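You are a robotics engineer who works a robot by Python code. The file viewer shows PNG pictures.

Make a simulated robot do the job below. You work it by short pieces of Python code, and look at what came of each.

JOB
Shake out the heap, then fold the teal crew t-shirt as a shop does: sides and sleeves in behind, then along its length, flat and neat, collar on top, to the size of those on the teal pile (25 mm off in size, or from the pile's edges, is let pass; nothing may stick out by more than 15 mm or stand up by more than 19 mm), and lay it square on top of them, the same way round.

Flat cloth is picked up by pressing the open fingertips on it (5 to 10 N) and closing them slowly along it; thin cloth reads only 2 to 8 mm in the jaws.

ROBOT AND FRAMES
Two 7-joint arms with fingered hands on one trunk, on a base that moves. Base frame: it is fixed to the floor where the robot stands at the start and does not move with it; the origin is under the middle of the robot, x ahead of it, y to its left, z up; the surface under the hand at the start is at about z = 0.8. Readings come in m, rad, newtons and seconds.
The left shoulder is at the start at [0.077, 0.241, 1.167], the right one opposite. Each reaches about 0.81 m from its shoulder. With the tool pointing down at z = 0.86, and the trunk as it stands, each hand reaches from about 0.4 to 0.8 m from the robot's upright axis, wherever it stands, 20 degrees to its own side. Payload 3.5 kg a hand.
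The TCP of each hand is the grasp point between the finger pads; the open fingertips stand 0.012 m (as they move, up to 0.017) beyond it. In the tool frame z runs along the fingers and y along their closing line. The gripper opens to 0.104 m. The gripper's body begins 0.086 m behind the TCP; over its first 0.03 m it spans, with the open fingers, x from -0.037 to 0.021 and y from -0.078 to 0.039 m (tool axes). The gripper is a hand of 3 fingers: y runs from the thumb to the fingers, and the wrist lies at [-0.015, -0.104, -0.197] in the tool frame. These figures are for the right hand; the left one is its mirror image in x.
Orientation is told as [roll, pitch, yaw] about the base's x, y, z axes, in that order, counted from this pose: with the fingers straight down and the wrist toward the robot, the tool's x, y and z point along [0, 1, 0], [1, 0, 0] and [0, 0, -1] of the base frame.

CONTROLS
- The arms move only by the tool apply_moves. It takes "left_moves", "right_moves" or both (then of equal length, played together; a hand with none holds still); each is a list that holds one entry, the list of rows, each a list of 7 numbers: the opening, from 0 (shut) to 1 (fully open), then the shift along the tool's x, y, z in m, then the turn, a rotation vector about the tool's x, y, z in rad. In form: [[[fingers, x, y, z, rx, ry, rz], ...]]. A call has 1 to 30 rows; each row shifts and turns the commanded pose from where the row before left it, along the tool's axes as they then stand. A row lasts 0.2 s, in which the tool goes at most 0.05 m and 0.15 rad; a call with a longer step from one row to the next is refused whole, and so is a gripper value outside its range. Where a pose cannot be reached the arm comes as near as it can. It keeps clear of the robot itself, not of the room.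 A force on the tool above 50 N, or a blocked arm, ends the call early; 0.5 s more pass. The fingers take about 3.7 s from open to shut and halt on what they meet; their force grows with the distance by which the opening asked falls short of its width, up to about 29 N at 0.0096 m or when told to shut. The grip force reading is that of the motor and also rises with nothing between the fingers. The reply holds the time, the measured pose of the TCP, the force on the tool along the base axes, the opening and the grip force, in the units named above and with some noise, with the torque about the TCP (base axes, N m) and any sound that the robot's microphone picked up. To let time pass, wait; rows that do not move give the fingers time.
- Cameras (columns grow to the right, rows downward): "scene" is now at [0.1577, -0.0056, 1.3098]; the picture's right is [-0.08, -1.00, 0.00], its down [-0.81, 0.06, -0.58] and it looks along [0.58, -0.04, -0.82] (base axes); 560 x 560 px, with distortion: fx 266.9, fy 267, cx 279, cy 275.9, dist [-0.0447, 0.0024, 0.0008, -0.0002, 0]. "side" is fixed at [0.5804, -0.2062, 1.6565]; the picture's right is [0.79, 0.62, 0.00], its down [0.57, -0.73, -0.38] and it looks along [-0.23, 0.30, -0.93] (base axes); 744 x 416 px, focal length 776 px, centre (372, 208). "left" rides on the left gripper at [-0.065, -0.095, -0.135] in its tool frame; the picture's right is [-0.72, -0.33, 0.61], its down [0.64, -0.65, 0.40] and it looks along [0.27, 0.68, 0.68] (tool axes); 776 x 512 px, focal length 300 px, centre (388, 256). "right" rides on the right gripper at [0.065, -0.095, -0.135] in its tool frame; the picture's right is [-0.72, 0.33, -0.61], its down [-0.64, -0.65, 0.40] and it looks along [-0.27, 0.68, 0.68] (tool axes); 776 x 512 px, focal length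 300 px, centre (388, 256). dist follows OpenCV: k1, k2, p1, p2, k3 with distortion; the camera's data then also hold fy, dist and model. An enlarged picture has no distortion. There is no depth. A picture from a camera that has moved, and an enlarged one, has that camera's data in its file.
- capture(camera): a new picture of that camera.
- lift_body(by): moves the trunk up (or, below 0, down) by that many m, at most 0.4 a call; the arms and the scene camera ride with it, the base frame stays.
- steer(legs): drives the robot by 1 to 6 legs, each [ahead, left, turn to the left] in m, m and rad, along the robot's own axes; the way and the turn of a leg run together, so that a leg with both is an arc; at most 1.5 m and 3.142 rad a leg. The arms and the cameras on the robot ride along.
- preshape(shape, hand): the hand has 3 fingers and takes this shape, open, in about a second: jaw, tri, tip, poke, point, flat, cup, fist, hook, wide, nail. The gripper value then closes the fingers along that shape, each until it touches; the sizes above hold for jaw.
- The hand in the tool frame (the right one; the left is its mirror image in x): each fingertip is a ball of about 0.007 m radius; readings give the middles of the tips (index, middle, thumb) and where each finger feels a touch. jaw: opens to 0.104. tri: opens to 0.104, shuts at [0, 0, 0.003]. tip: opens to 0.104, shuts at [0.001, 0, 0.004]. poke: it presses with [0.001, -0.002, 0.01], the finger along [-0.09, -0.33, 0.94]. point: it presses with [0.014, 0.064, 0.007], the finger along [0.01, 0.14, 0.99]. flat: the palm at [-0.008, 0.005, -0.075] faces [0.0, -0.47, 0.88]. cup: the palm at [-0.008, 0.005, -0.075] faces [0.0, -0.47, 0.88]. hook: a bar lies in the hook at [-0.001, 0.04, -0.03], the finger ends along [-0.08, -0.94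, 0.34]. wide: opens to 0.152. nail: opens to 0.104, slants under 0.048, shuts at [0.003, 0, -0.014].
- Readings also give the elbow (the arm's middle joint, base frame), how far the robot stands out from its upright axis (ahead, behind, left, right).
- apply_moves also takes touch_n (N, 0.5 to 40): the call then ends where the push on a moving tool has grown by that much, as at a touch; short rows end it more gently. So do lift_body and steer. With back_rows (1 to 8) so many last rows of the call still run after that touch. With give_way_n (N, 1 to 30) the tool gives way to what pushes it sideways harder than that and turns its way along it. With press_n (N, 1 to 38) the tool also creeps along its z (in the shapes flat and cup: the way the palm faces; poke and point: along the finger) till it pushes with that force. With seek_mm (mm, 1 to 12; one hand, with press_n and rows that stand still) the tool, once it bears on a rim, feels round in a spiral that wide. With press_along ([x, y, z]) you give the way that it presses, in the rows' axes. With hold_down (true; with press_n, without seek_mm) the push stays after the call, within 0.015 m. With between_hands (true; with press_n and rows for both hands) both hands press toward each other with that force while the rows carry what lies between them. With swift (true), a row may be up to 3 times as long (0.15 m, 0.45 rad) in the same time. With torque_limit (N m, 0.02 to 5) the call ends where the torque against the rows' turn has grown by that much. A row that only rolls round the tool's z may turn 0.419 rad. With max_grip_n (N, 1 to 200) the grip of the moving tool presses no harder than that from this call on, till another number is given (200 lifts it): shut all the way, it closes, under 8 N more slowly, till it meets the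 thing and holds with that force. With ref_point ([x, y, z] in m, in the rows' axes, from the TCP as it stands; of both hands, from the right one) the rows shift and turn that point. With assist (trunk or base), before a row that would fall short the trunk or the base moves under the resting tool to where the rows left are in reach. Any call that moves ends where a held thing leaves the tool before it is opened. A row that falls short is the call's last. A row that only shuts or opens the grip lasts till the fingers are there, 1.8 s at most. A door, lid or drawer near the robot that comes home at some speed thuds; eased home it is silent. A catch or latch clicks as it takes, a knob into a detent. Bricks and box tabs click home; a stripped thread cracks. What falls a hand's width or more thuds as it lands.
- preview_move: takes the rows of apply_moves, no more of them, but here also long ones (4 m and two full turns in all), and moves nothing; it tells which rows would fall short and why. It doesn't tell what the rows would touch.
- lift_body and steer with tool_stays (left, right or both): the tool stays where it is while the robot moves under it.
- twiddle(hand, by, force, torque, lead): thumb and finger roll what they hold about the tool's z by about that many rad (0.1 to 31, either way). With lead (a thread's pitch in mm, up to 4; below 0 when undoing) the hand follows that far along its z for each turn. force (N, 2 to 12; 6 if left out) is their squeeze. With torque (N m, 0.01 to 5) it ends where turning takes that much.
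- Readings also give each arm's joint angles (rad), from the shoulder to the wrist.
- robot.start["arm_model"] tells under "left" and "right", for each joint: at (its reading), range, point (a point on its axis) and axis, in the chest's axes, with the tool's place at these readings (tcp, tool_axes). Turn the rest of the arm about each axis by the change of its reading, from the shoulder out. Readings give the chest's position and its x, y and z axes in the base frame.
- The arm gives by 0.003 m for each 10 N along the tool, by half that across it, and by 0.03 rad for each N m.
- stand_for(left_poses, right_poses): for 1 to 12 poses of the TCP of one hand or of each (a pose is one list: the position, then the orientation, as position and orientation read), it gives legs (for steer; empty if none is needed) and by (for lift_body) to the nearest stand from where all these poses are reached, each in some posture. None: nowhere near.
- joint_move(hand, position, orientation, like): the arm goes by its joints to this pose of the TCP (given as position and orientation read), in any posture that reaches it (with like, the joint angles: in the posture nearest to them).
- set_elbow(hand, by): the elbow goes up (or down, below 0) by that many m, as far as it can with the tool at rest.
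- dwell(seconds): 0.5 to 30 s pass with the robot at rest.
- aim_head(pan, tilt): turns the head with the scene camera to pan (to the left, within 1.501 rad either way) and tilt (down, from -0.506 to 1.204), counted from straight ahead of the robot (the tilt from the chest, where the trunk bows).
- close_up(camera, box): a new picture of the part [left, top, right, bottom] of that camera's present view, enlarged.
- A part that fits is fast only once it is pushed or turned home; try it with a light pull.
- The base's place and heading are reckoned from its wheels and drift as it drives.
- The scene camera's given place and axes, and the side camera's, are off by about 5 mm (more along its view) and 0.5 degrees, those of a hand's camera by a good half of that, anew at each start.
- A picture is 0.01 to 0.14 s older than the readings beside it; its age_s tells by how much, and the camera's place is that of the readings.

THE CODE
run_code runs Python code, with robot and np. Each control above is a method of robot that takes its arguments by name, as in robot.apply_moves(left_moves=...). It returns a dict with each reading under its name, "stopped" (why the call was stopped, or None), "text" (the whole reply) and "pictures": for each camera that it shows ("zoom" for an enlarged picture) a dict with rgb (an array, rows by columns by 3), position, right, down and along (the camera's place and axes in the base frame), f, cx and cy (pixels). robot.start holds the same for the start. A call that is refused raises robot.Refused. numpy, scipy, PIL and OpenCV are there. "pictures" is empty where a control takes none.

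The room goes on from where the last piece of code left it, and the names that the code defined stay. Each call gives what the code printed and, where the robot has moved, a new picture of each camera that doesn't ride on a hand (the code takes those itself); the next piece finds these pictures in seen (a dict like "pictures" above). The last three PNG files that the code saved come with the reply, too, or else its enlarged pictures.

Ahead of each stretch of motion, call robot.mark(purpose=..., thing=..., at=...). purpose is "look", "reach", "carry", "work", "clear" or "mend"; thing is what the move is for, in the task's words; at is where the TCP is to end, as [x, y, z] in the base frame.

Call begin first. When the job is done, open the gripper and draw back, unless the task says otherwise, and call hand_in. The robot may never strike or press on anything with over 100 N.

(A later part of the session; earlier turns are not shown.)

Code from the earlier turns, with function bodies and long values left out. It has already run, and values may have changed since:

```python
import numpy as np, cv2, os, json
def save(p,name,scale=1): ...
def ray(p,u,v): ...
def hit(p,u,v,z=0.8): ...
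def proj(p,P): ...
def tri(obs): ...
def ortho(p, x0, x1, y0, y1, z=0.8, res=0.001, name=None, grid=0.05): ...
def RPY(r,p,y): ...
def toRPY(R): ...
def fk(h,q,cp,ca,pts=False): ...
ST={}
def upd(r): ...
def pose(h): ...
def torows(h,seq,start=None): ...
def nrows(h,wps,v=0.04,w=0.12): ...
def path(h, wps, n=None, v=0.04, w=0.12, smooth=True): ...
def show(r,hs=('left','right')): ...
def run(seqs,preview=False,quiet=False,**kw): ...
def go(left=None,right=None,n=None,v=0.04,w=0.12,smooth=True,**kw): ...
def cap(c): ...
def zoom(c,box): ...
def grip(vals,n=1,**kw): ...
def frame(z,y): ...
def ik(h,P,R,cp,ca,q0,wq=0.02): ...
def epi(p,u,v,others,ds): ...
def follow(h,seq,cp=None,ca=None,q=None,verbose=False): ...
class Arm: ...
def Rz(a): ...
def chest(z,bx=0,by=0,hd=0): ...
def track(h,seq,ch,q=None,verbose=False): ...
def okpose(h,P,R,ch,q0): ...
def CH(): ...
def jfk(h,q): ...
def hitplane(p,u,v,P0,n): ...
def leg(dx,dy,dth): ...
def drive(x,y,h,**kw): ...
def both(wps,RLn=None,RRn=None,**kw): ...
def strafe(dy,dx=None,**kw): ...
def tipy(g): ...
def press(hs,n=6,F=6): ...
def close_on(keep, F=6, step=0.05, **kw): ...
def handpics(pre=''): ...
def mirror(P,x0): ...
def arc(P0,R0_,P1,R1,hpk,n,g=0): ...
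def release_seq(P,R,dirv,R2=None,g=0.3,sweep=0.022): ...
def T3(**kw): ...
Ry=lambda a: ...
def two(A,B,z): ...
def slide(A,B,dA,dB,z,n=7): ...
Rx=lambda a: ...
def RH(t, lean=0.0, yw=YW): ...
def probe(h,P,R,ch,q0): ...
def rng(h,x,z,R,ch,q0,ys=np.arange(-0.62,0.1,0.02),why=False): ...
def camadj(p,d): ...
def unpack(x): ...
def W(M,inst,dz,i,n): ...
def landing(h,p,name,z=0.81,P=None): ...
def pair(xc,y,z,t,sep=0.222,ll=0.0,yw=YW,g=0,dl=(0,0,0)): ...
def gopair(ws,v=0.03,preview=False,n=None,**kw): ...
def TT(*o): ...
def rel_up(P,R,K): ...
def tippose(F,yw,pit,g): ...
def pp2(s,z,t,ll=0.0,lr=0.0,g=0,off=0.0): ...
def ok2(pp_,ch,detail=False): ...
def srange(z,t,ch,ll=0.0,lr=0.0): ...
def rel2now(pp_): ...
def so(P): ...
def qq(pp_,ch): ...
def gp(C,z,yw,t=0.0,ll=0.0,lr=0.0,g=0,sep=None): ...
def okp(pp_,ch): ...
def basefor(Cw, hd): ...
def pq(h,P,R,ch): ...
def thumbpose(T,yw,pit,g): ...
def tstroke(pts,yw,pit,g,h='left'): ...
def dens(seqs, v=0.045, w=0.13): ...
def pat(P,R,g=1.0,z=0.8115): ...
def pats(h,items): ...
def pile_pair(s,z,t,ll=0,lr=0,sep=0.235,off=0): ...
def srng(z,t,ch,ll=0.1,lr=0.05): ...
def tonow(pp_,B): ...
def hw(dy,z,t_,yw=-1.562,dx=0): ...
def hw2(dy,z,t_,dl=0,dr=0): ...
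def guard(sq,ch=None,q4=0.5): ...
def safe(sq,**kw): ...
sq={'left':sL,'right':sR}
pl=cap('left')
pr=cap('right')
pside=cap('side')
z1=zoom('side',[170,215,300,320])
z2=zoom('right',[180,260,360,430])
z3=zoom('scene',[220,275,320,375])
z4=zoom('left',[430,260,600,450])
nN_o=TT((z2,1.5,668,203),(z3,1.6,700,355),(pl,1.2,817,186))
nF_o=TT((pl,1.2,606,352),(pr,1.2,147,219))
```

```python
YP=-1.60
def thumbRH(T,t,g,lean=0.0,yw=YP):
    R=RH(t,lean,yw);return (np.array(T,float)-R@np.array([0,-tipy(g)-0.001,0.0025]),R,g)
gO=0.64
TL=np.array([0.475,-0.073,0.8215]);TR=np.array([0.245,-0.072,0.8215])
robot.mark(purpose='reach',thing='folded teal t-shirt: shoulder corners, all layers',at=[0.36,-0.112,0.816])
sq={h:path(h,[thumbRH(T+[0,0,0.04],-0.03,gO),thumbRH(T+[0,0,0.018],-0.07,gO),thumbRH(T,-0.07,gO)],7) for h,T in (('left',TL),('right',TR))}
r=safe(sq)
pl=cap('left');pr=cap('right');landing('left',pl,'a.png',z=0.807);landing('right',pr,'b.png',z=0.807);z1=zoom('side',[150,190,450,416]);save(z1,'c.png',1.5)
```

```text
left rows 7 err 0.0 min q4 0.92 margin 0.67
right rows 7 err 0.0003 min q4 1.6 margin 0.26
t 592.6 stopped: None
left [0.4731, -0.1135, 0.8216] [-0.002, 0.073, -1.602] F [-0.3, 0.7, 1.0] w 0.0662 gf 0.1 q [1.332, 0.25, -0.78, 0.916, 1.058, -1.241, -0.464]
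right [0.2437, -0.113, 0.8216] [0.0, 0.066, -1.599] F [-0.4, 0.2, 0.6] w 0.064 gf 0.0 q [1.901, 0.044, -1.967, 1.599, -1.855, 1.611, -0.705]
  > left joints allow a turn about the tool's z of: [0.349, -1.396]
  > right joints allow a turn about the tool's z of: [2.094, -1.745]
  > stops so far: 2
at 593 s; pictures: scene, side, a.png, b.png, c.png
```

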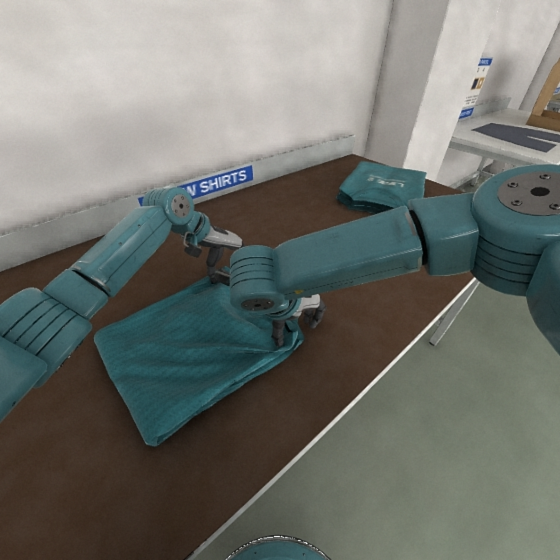

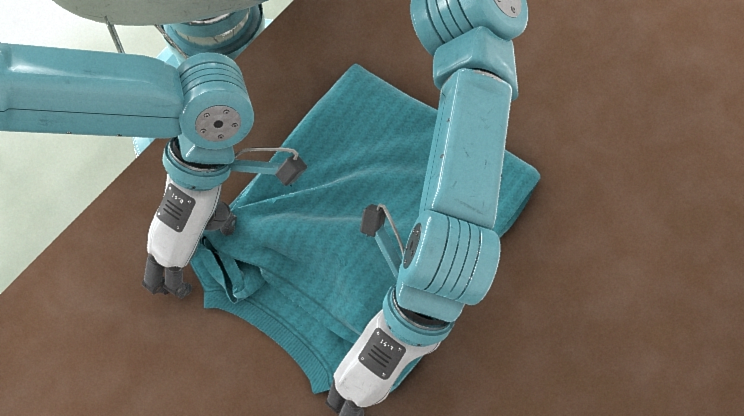

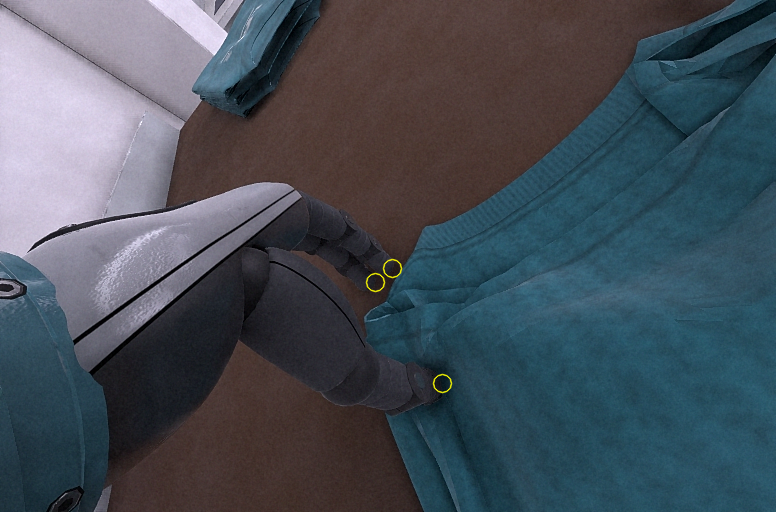

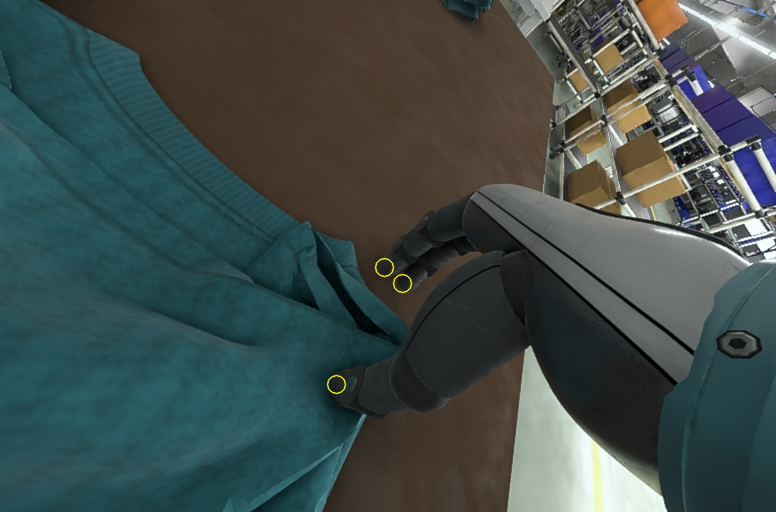

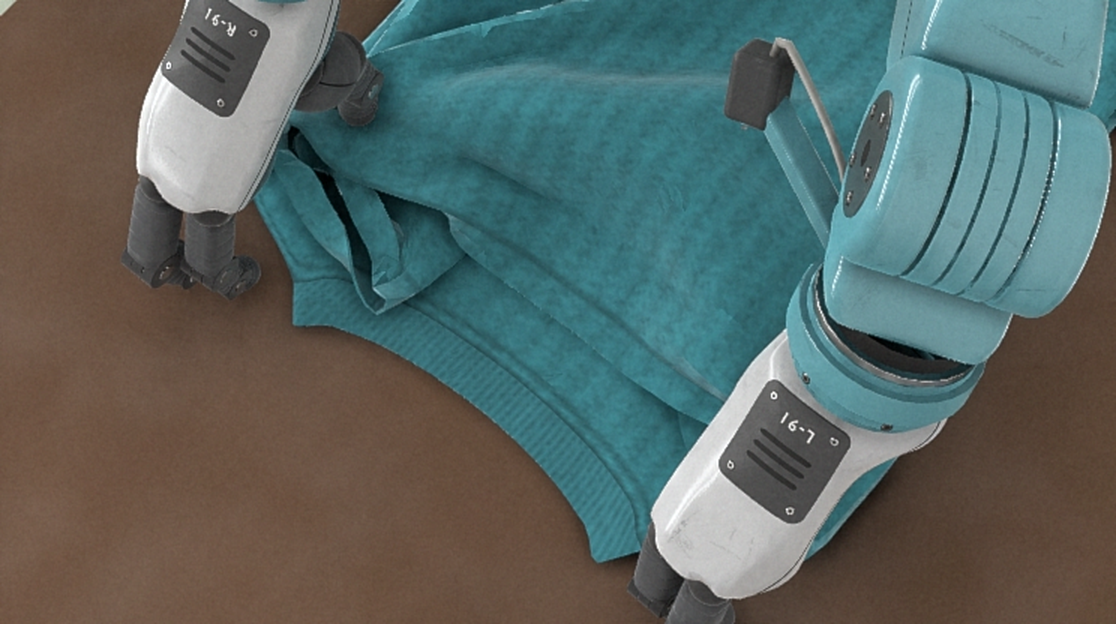

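```python
r=press(['left','right'],n=7,F=8)
for h in ('left','right'):
    P,R=pose(h);print(h,[(P+R@np.array(t)).round(4) for t in ST[h+'_fingertips']],ST[h+'_ft_torque'],ST[h+'_force'])
```

```text
t 594.5 stopped: None
left [0.4727, -0.1136, 0.8147] [0.0, 0.063, -1.604] F [-0.3, 1.8, 8.9] w 0.0662 gf 0.0 q [1.318, 0.248, -0.777, 0.911, 1.056, -1.22, -0.478]
right [0.2433, -0.1125, 0.8164] [0.004, 0.075, -1.599] F [-1.1, -1.1, 5.9] w 0.0644 gf 0.0 q [1.888, 0.045, -1.972, 1.595, -1.864, 1.597, -0.703]
  > left_mean force: [-0.21, 0.87, 5.06]
  > left_touch: [[-0.0103, 0.0427, 0.0114], [0.0077, 0.0395, 0.0123], -]
  > right_mean force: [-0.87, -1.21, 5.45]
  > left joints allow a turn about the tool's z of: [0.349, -1.396]
  > right joints allow a turn about the tool's z of: [1.92, -1.745]
  > stops so far: 2
left [array([ 0.4661, -0.1523,  0.8077]), array([ 0.4822, -0.1532,  0.8081]), array([ 0.4748, -0.0718,  0.8144])] [-0.18, -0.02, -0.02] [-0.3, 1.8, 8.9]
right [array([ 0.2486, -0.1525,  0.8102]), array([ 0.2308, -0.152 ,  0.8103]), array([ 0.2439, -0.0716,  0.8177])] [0.23, -0.05, 0.06] [-1.1, -1.1, 5.9]
at 595 s; pictures: scene, side
```

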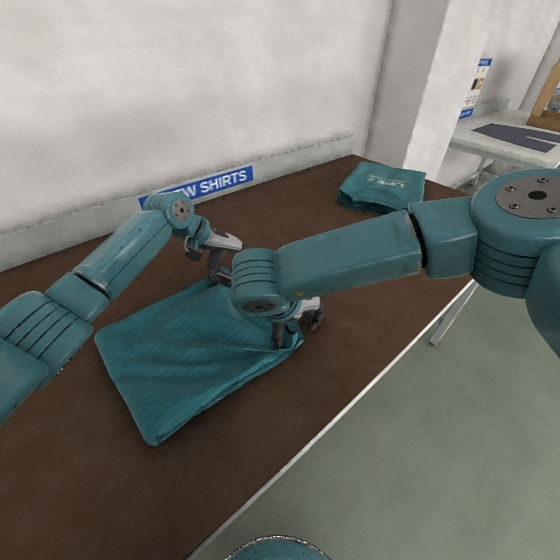

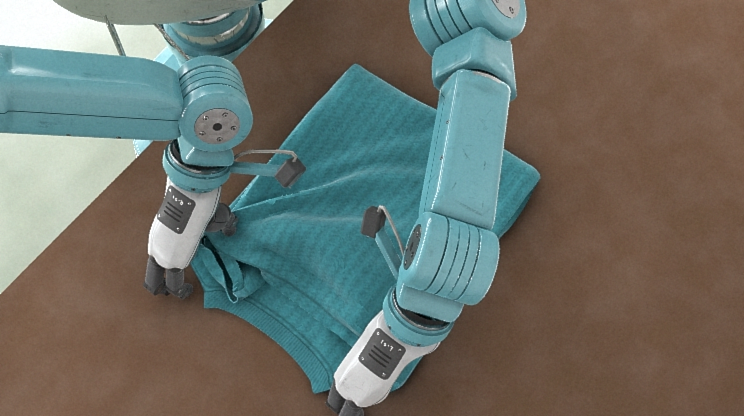

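```python
sq={}
for h,dz,cap_ in (('left',0.0052,0.2),('right',0.0088,0.27)):
    P,R=pose(h);T=P+R@np.array([0,-tipy(gO)-0.001,0.0025]);s_=[]
    for g in [gO,gO]+list(np.linspace(gO,0,14)[1:])+[0,0]:
        span=2*tipy(g);t_=-min(cap_,np.arcsin(min(0.9,dz/span)))
        s_.append(thumbRH(T,t_,float(g)))
    sq[h]=s_
if guard(sq):
    r=run(sq,press_n=8)
z2=zoom('left',[340,200,560,430]);save(z2,'a.png',1.2)
z3=zoom('right',[220,200,440,430]);save(z3,'b.png',1.2);z1=zoom('side',[150,190,450,416]);save(z1,'c.png',1.5)
```

```text
left rows 17 err 0.0 min q4 0.91 margin 0.65
right rows 17 err 0.0002 min q4 1.59 margin 0.44
t 598.5 stopped: None
left [0.4733, -0.0826, 0.815] [0.005, 0.199, -1.595] F [-1.7, -3.3, 5.6] w 0.0 gf 29.2 q [1.333, 0.281, -0.815, 0.965, 1.025, -1.351, -0.415]
right [0.2456, -0.0809, 0.8156] [-0.002, 0.26, -1.606] F [0.0, -2.9, 6.0] w 0.0092 gf 29.4 q [1.854, 0.082, -1.888, 1.592, -1.778, 1.538, -0.745]
  > left_mean force: [-1.04, -3.6, 5.43]
  > right_mean force: [-0.38, -3.19, 6.32]
  > left joints allow a turn about the tool's z of: [0.349, -1.396]
  > right joints allow a turn about the tool's z of: [1.571, -1.745]
  > stops so far: 2
at 599 s; pictures: scene, side, a.png, b.png, c.png
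```

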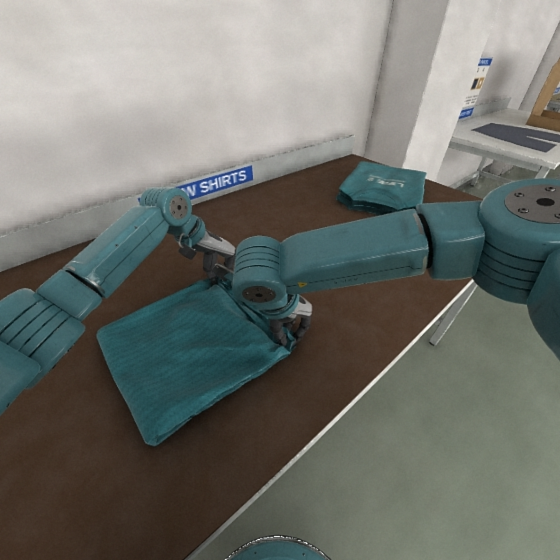

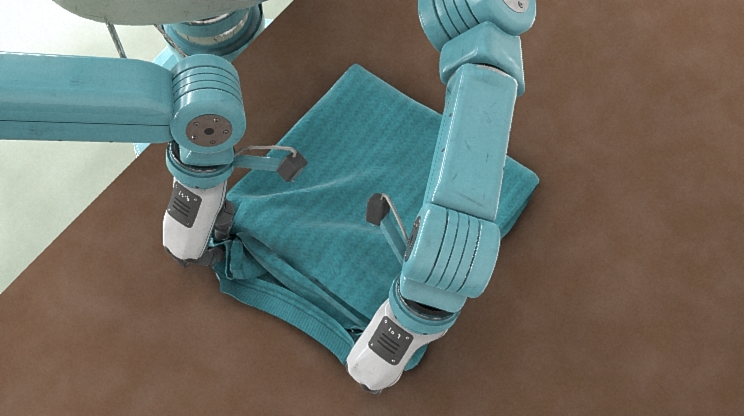

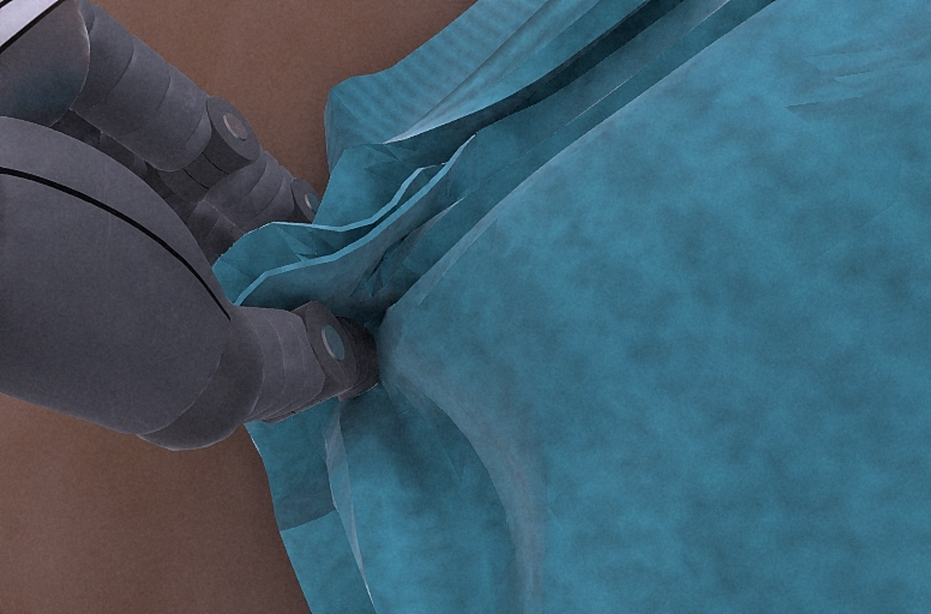

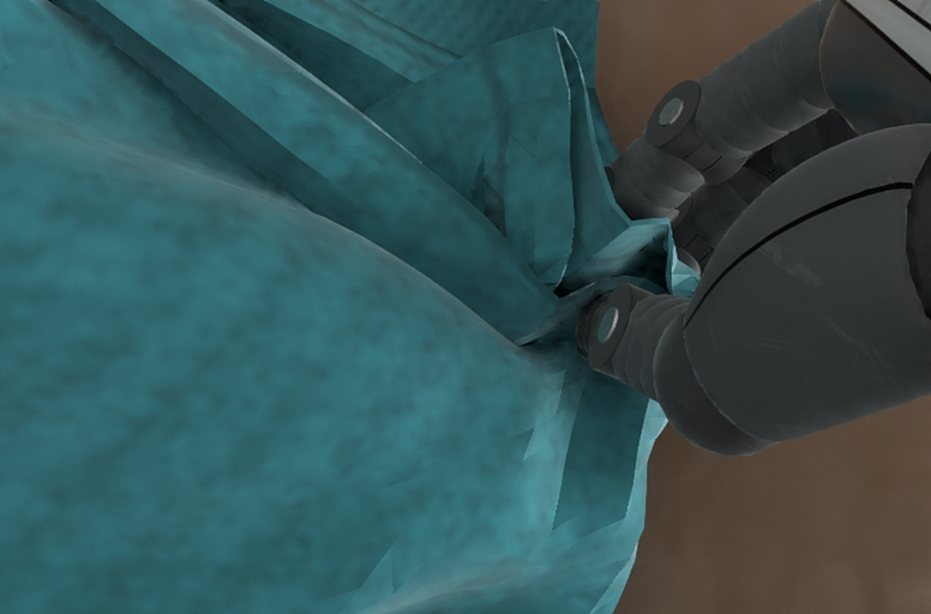

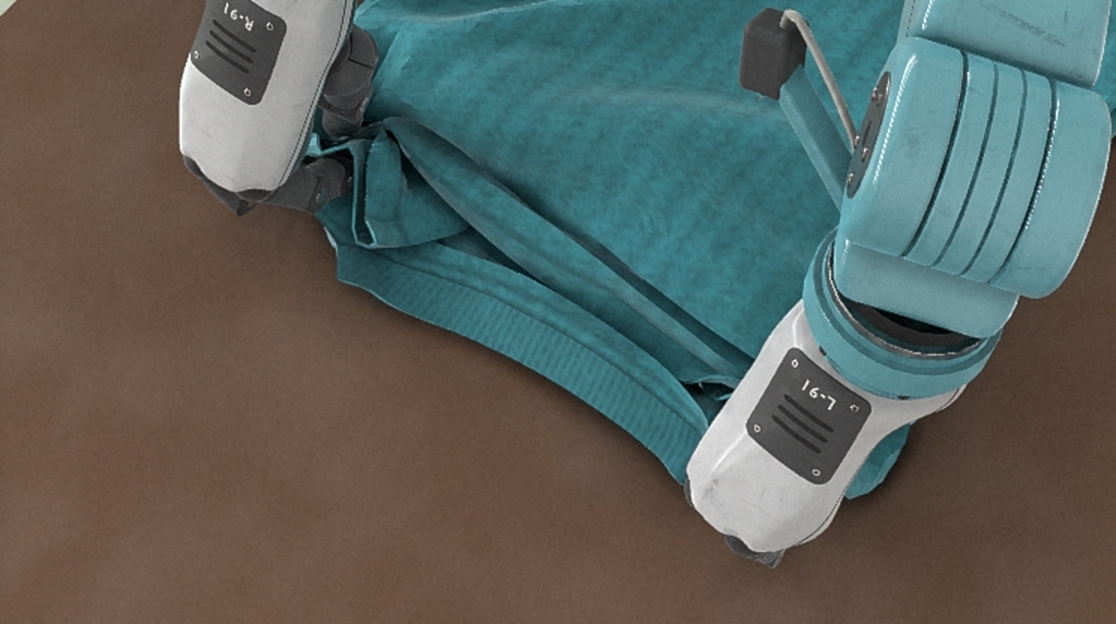

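```python
robot.mark(purpose='carry',thing='folded teal t-shirt to the teal pile',at=[0.46,-0.70,0.875])
PL0=pose('left')[0];PR0=pose('right')[0]
def hw3(dy,z,tl,tr=None): return (np.array([PL0[0],PL0[1]+dy,z]),RH(tl,0,YP),0),(np.array([PR0[0],PR0[1]+dy,z]),RH(tl if tr is None else tr,0,YP),0)
ws=[hw3(0.0,0.835,-0.19,-0.24),hw3(0.005,0.885,-0.1,-0.12)]
r=safe({h:path(h,[w[i] for w in ws],5) for i,h in enumerate(('left','right'))})
z2=zoom('left',[340,200,560,430]);save(z2,'a.png',1.2)
z3=zoom('scene',[190,250,340,400]);save(z3,'b.png',1.6);z1=zoom('side',[150,190,450,416]);save(z1,'c.png',1.5)
```

```text
left rows 5 err 0.0001 min q4 0.99 margin 0.62
right rows 5 err 0.0002 min q4 1.61 margin 0.4
t 600.7 stopped: None
left [0.4743, -0.0755, 0.8814] [-0.007, 0.11, -1.599] F [-0.7, 0.6, -0.5] w 0.0 gf 29.3 q [1.361, 0.361, -0.737, 1.14, 1.08, -1.44, -0.354]
right [0.2448, -0.0738, 0.8821] [0.0, 0.127, -1.599] F [-0.2, 0.1, -0.3] w 0.0048 gf 29.1 q [1.993, 0.024, -1.838, 1.641, -1.717, 1.696, -0.7]
  > left joints allow a turn about the tool's z of: [0.524, -1.571]
  > right joints allow a turn about the tool's z of: [4.363, -1.92]
  > stops so far: 2
at 601 s; pictures: scene, side, a.png, b.png, c.png
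```

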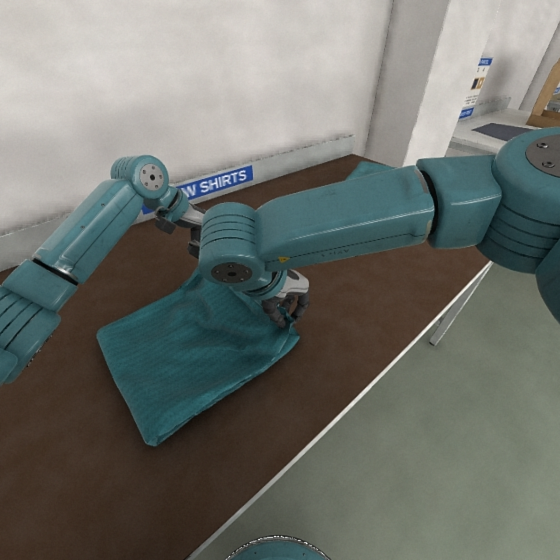

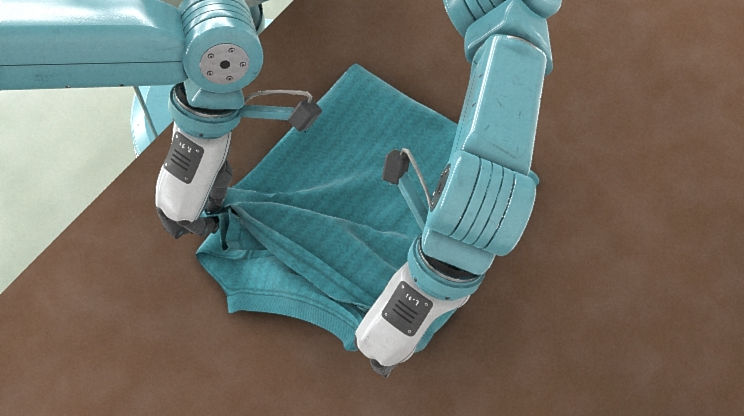

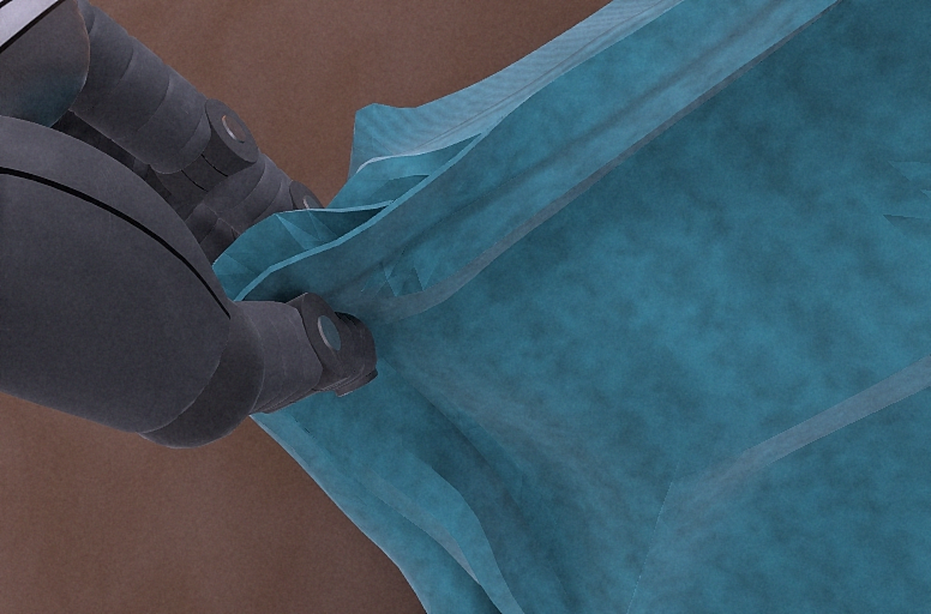

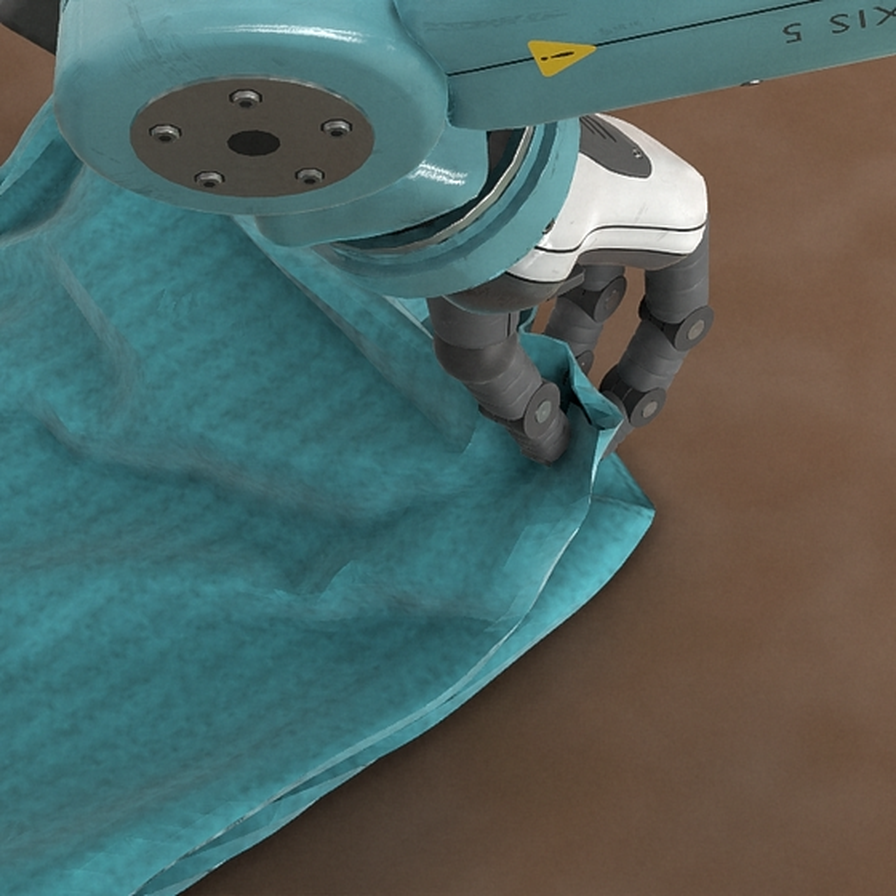

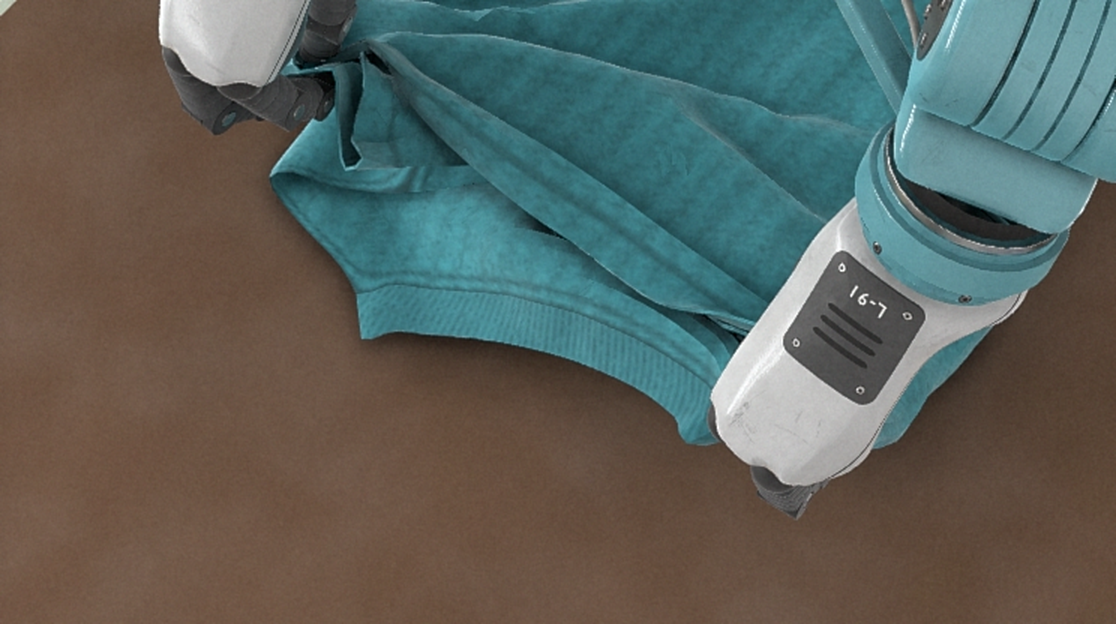

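```python
for nm,uv in (('corner',(272,178)),('seam end',(355,290)),('neck',(362,338)),('flap edge',(350,195)),('flap edge2',(420,192))):
    print(nm,hit(z1,uv[0]/1.5,uv[1]/1.5,0.808).round(3))
print('corner odo',hit(z3,655/1.6,513/1.6,0.805))
print(hit(z1,690/1.5,440/1.5,0.81),hit(z1,690/1.5,440/1.5,0.86))
pl=cap('left');pr=cap('right');save(pl,'a.png',1.3);save(pr,'b.png',1.3)
z5=zoom('side',[330,250,480,400]);save(z5,'c.png',1.4)
```

```text
corner [ 0.244 -0.106  0.808]
seam end [ 0.304 -0.121  0.808]
neck [ 0.32  -0.134  0.808]
flap edge [ 0.275 -0.092  0.808]
flap edge2 [ 0.297 -0.073  0.808]
corner odo [ 0.2304 -0.118   0.805 ]
[ 0.4504 -0.0841  0.81  ] [ 0.4581 -0.0913  0.86  ]
at 601 s; pictures: a.png, b.png, c.png
```

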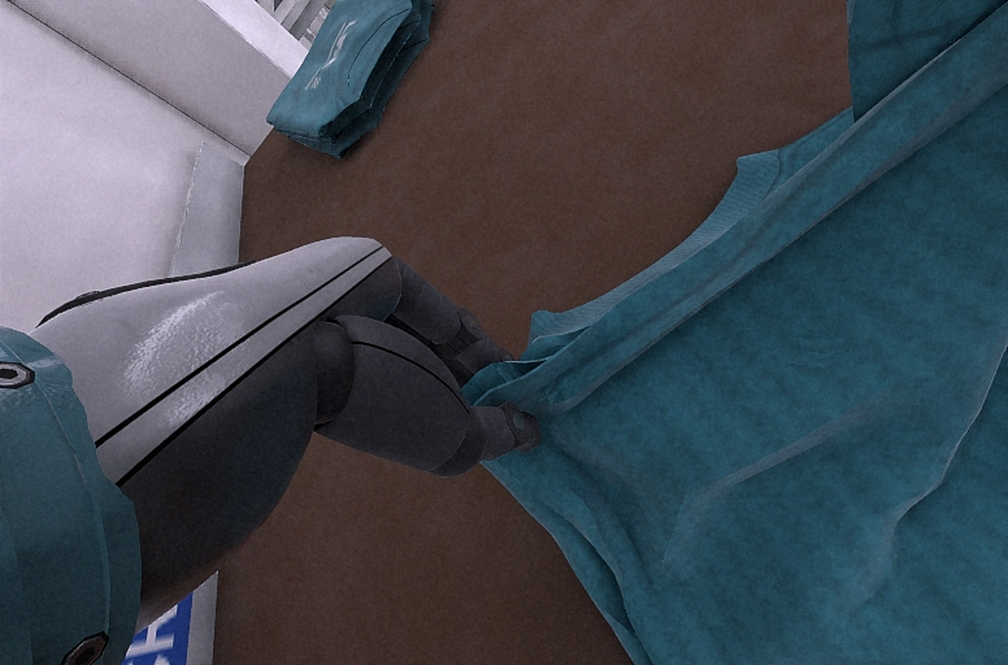

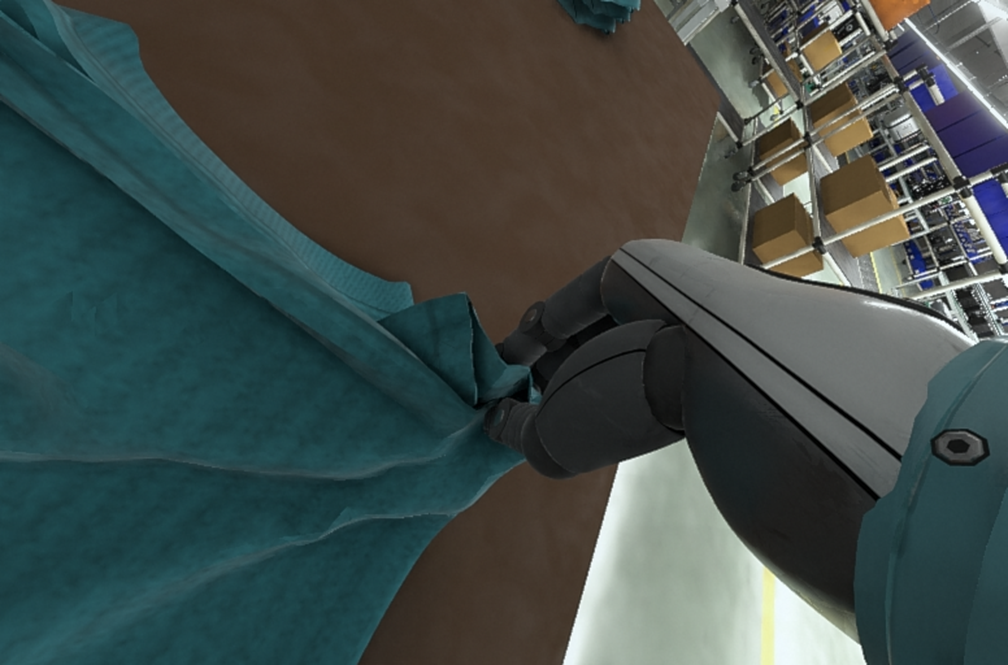

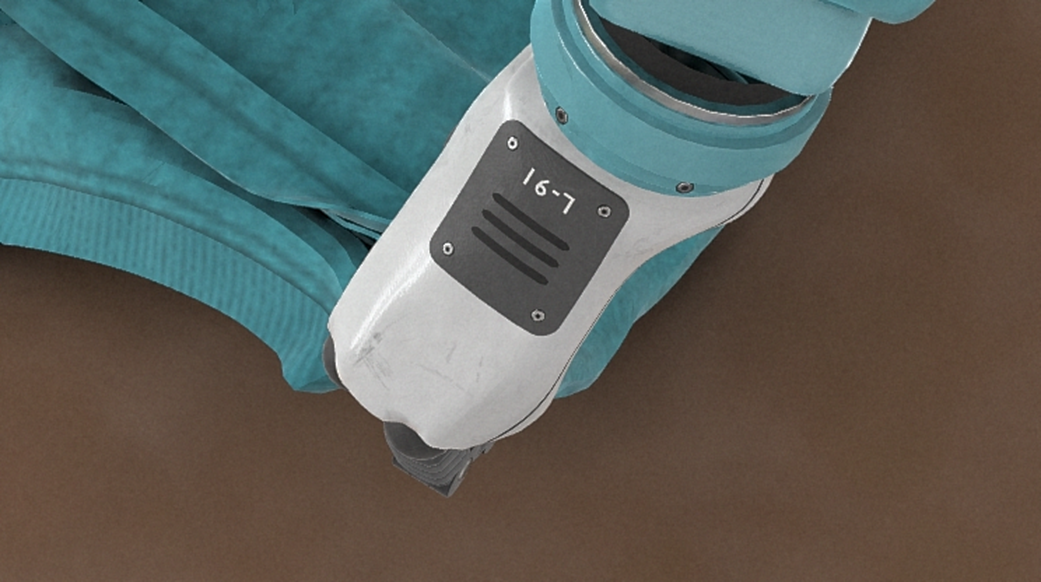

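```python
robot.mark(purpose='mend',thing='folded teal t-shirt: near shoulder corner, grip anew',at=[0.25,-0.105,0.816])
T=np.array([0.250,-0.067,0.821]);gO=0.62
s_=[thumbRH(T+[-0.003,0,0.04],-0.1,0),thumbRH(T+[0,0,0.018],-0.06,0),thumbRH(T+[0,0,0.004],0.0,0)]
for g in np.linspace(0,gO,9)[1:]: s_.append(thumbRH(T,0.06,float(g)))
s_+=[thumbRH(T,-0.02,gO),thumbRH(T,-0.1,gO),thumbRH(T,-0.145,gO)]
r=safe({'right':s_})
pr=cap('right');landing('right',pr,'a.png',z=0.807)
z1=zoom('side',[150,170,400,380]);save(z1,'b.png',1.5);z3=zoom('scene',[220,270,340,390]);save(z3,'c.png',1.6)
P,R=pose('right');print([(P+R@np.array(t)).round(4) for t in ST['right_fingertips']])
```

```text
right rows 14 err 0.0003 min q4 1.56 margin 0.26
t 604.5 stopped: None
right [0.2488, -0.1079, 0.8178] [-0.002, 0.143, -1.599] F [-0.3, 1.1, 0.8] w 0.0662 gf 0.0 q [1.759, 0.099, -1.791, 1.571, -1.96, 1.703, -0.794]
  > right_touch: [[0.0103, 0.0423, 0.0118], -, -]
  > right joints allow a turn about the tool's z of: [1.396, -1.745]
  > stops so far: 2
[array([ 0.2532, -0.1453,  0.8082]), array([ 0.2364, -0.1463,  0.8081]), array([ 0.2505, -0.0662,  0.8204])]
at 605 s; pictures: scene, side, a.png, b.png, c.png
```

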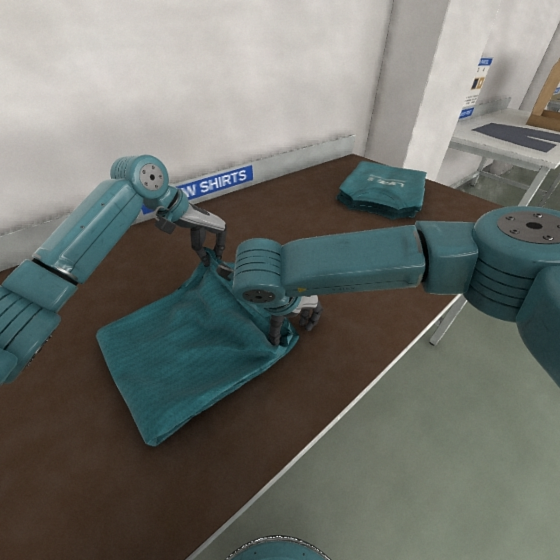

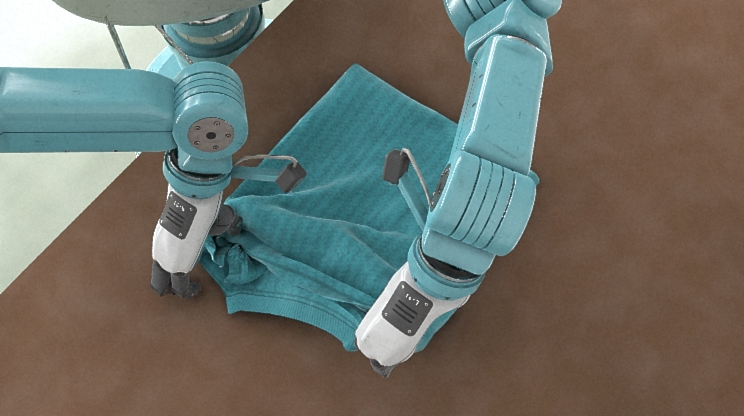

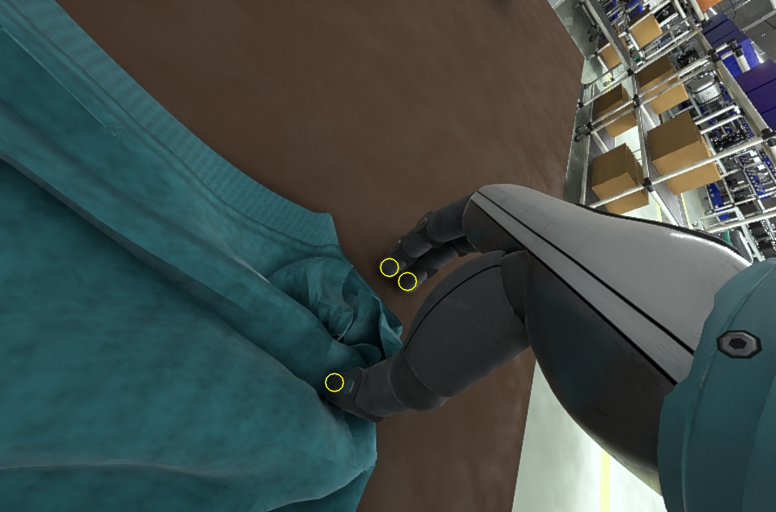

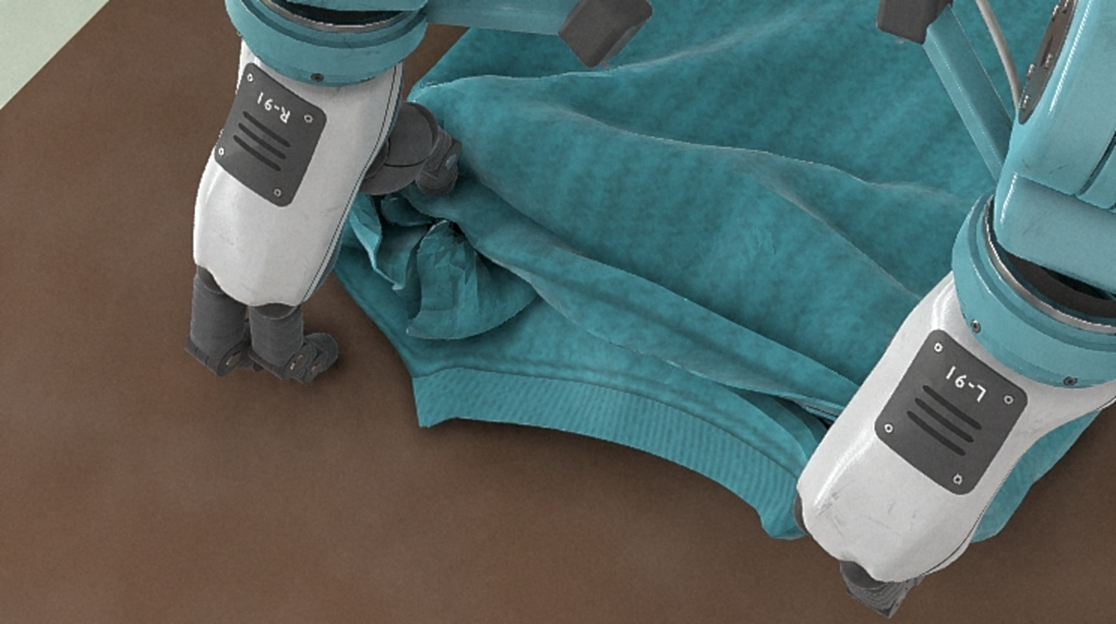

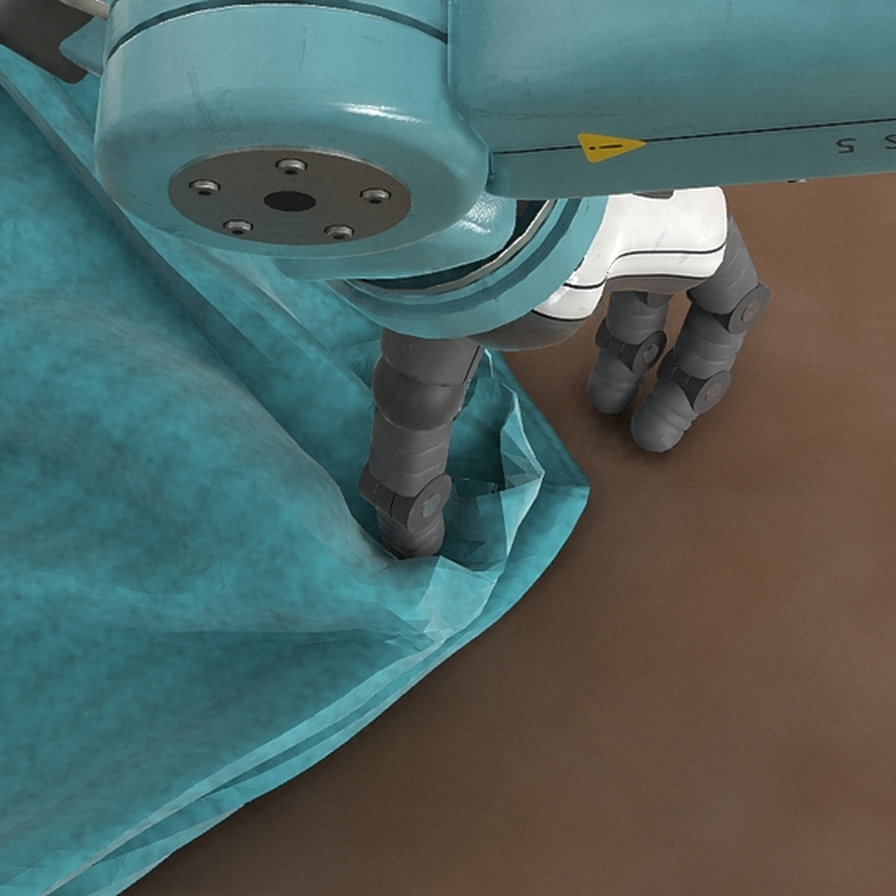

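```python
P,R=pose('right');F_=P+R@np.array([0,tipy(gO),0.004])
R2=RH(-0.112,0,YP);P2=F_-R2@np.array([0,tipy(gO),0.004])
r=run({'right':[(P2,R2,gO)]*6},press_n=10)
P,R=pose('right');print([(P+R@np.array(t)).round(4) for t in ST['right_fingertips']],ST['right_ft_torque'],ST['right_force'])
```

```text
t 606.5 stopped: None
right [0.2491, -0.1078, 0.816] [-0.002, 0.101, -1.602] F [-2.7, -0.3, 10.0] w 0.0666 gf 0.1 q [1.759, 0.075, -1.81, 1.562, -1.979, 1.723, -0.773]
  > left_mean force: [-0.9, 0.89, -0.08]
  > right_mean force: [-1.68, 0.02, 10.07]
  > right_touch: [[0.0096, 0.0406, 0.0117], [-0.0078, 0.0376, 0.0123], -]
  > right joints allow a turn about the tool's z of: [1.571, -1.745]
  > stops so far: 2
[array([ 0.2534, -0.1455,  0.808 ]), array([ 0.2366, -0.1465,  0.8079]), array([ 0.2505, -0.0679,  0.8159])] [-0.22, 0.03, -0.04] [-2.7, -0.3, 10.0]
at 606 s; pictures: scene, side
```

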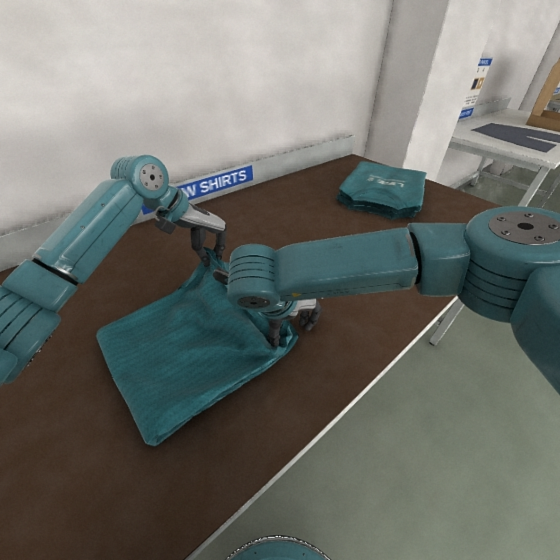

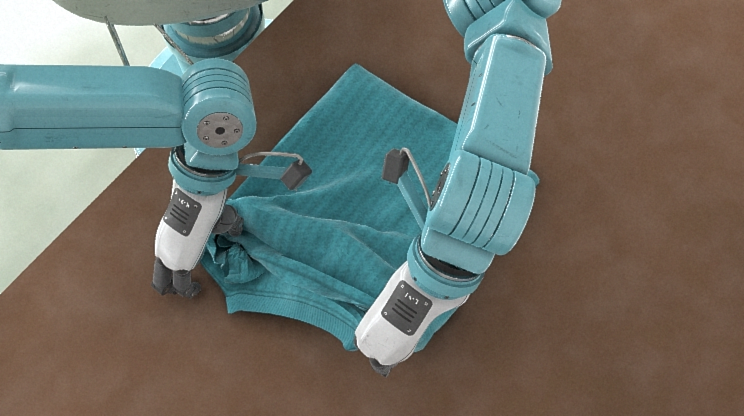

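```python
P,R=pose('right');T=P+R@np.array([0,-tipy(gO)-0.001,0.0025]);s_=[]
for g in list(np.linspace(gO,0.22,11)[1:]):
    span=2*tipy(g);t_=-min(0.25,np.arcsin(min(0.9,0.008/span)))
    s_.append(thumbRH(T,t_,float(g)))
r=run({'right':s_},press_n=10)
P,R=pose('right');print([(P+R@np.array(t)).round(4) for t in ST['right_fingertips']],ST['right_ft_torque'],ST['right_force'])
z2=zoom('right',[220,200,440,430]);save(z2,'a.png',1.2)
z1=zoom('side',[170,200,320,330]);save(z1,'b.png',1.4);z3=zoom('scene',[250,295,330,375]);save(z3,'c.png',1.6)
```

```text
t 609.0 stopped: None
right [0.2511, -0.0877, 0.8144] [0.009, 0.223, -1.595] F [0.6, -3.4, 9.8] w 0.0163 gf 6.6 q [1.735, 0.101, -1.756, 1.576, -1.934, 1.672, -0.787]
  > right joints allow a turn about the tool's z of: [1.571, -1.745]
  > stops so far: 2
[array([ 0.2564, -0.0991,  0.8086]), array([ 0.2396, -0.1006,  0.8088]), array([ 0.2525, -0.0803,  0.8155])] [-0.14, -0.16, 0.03] [0.6, -3.4, 9.8]
at 609 s; pictures: scene, side, a.png, b.png, c.png
```

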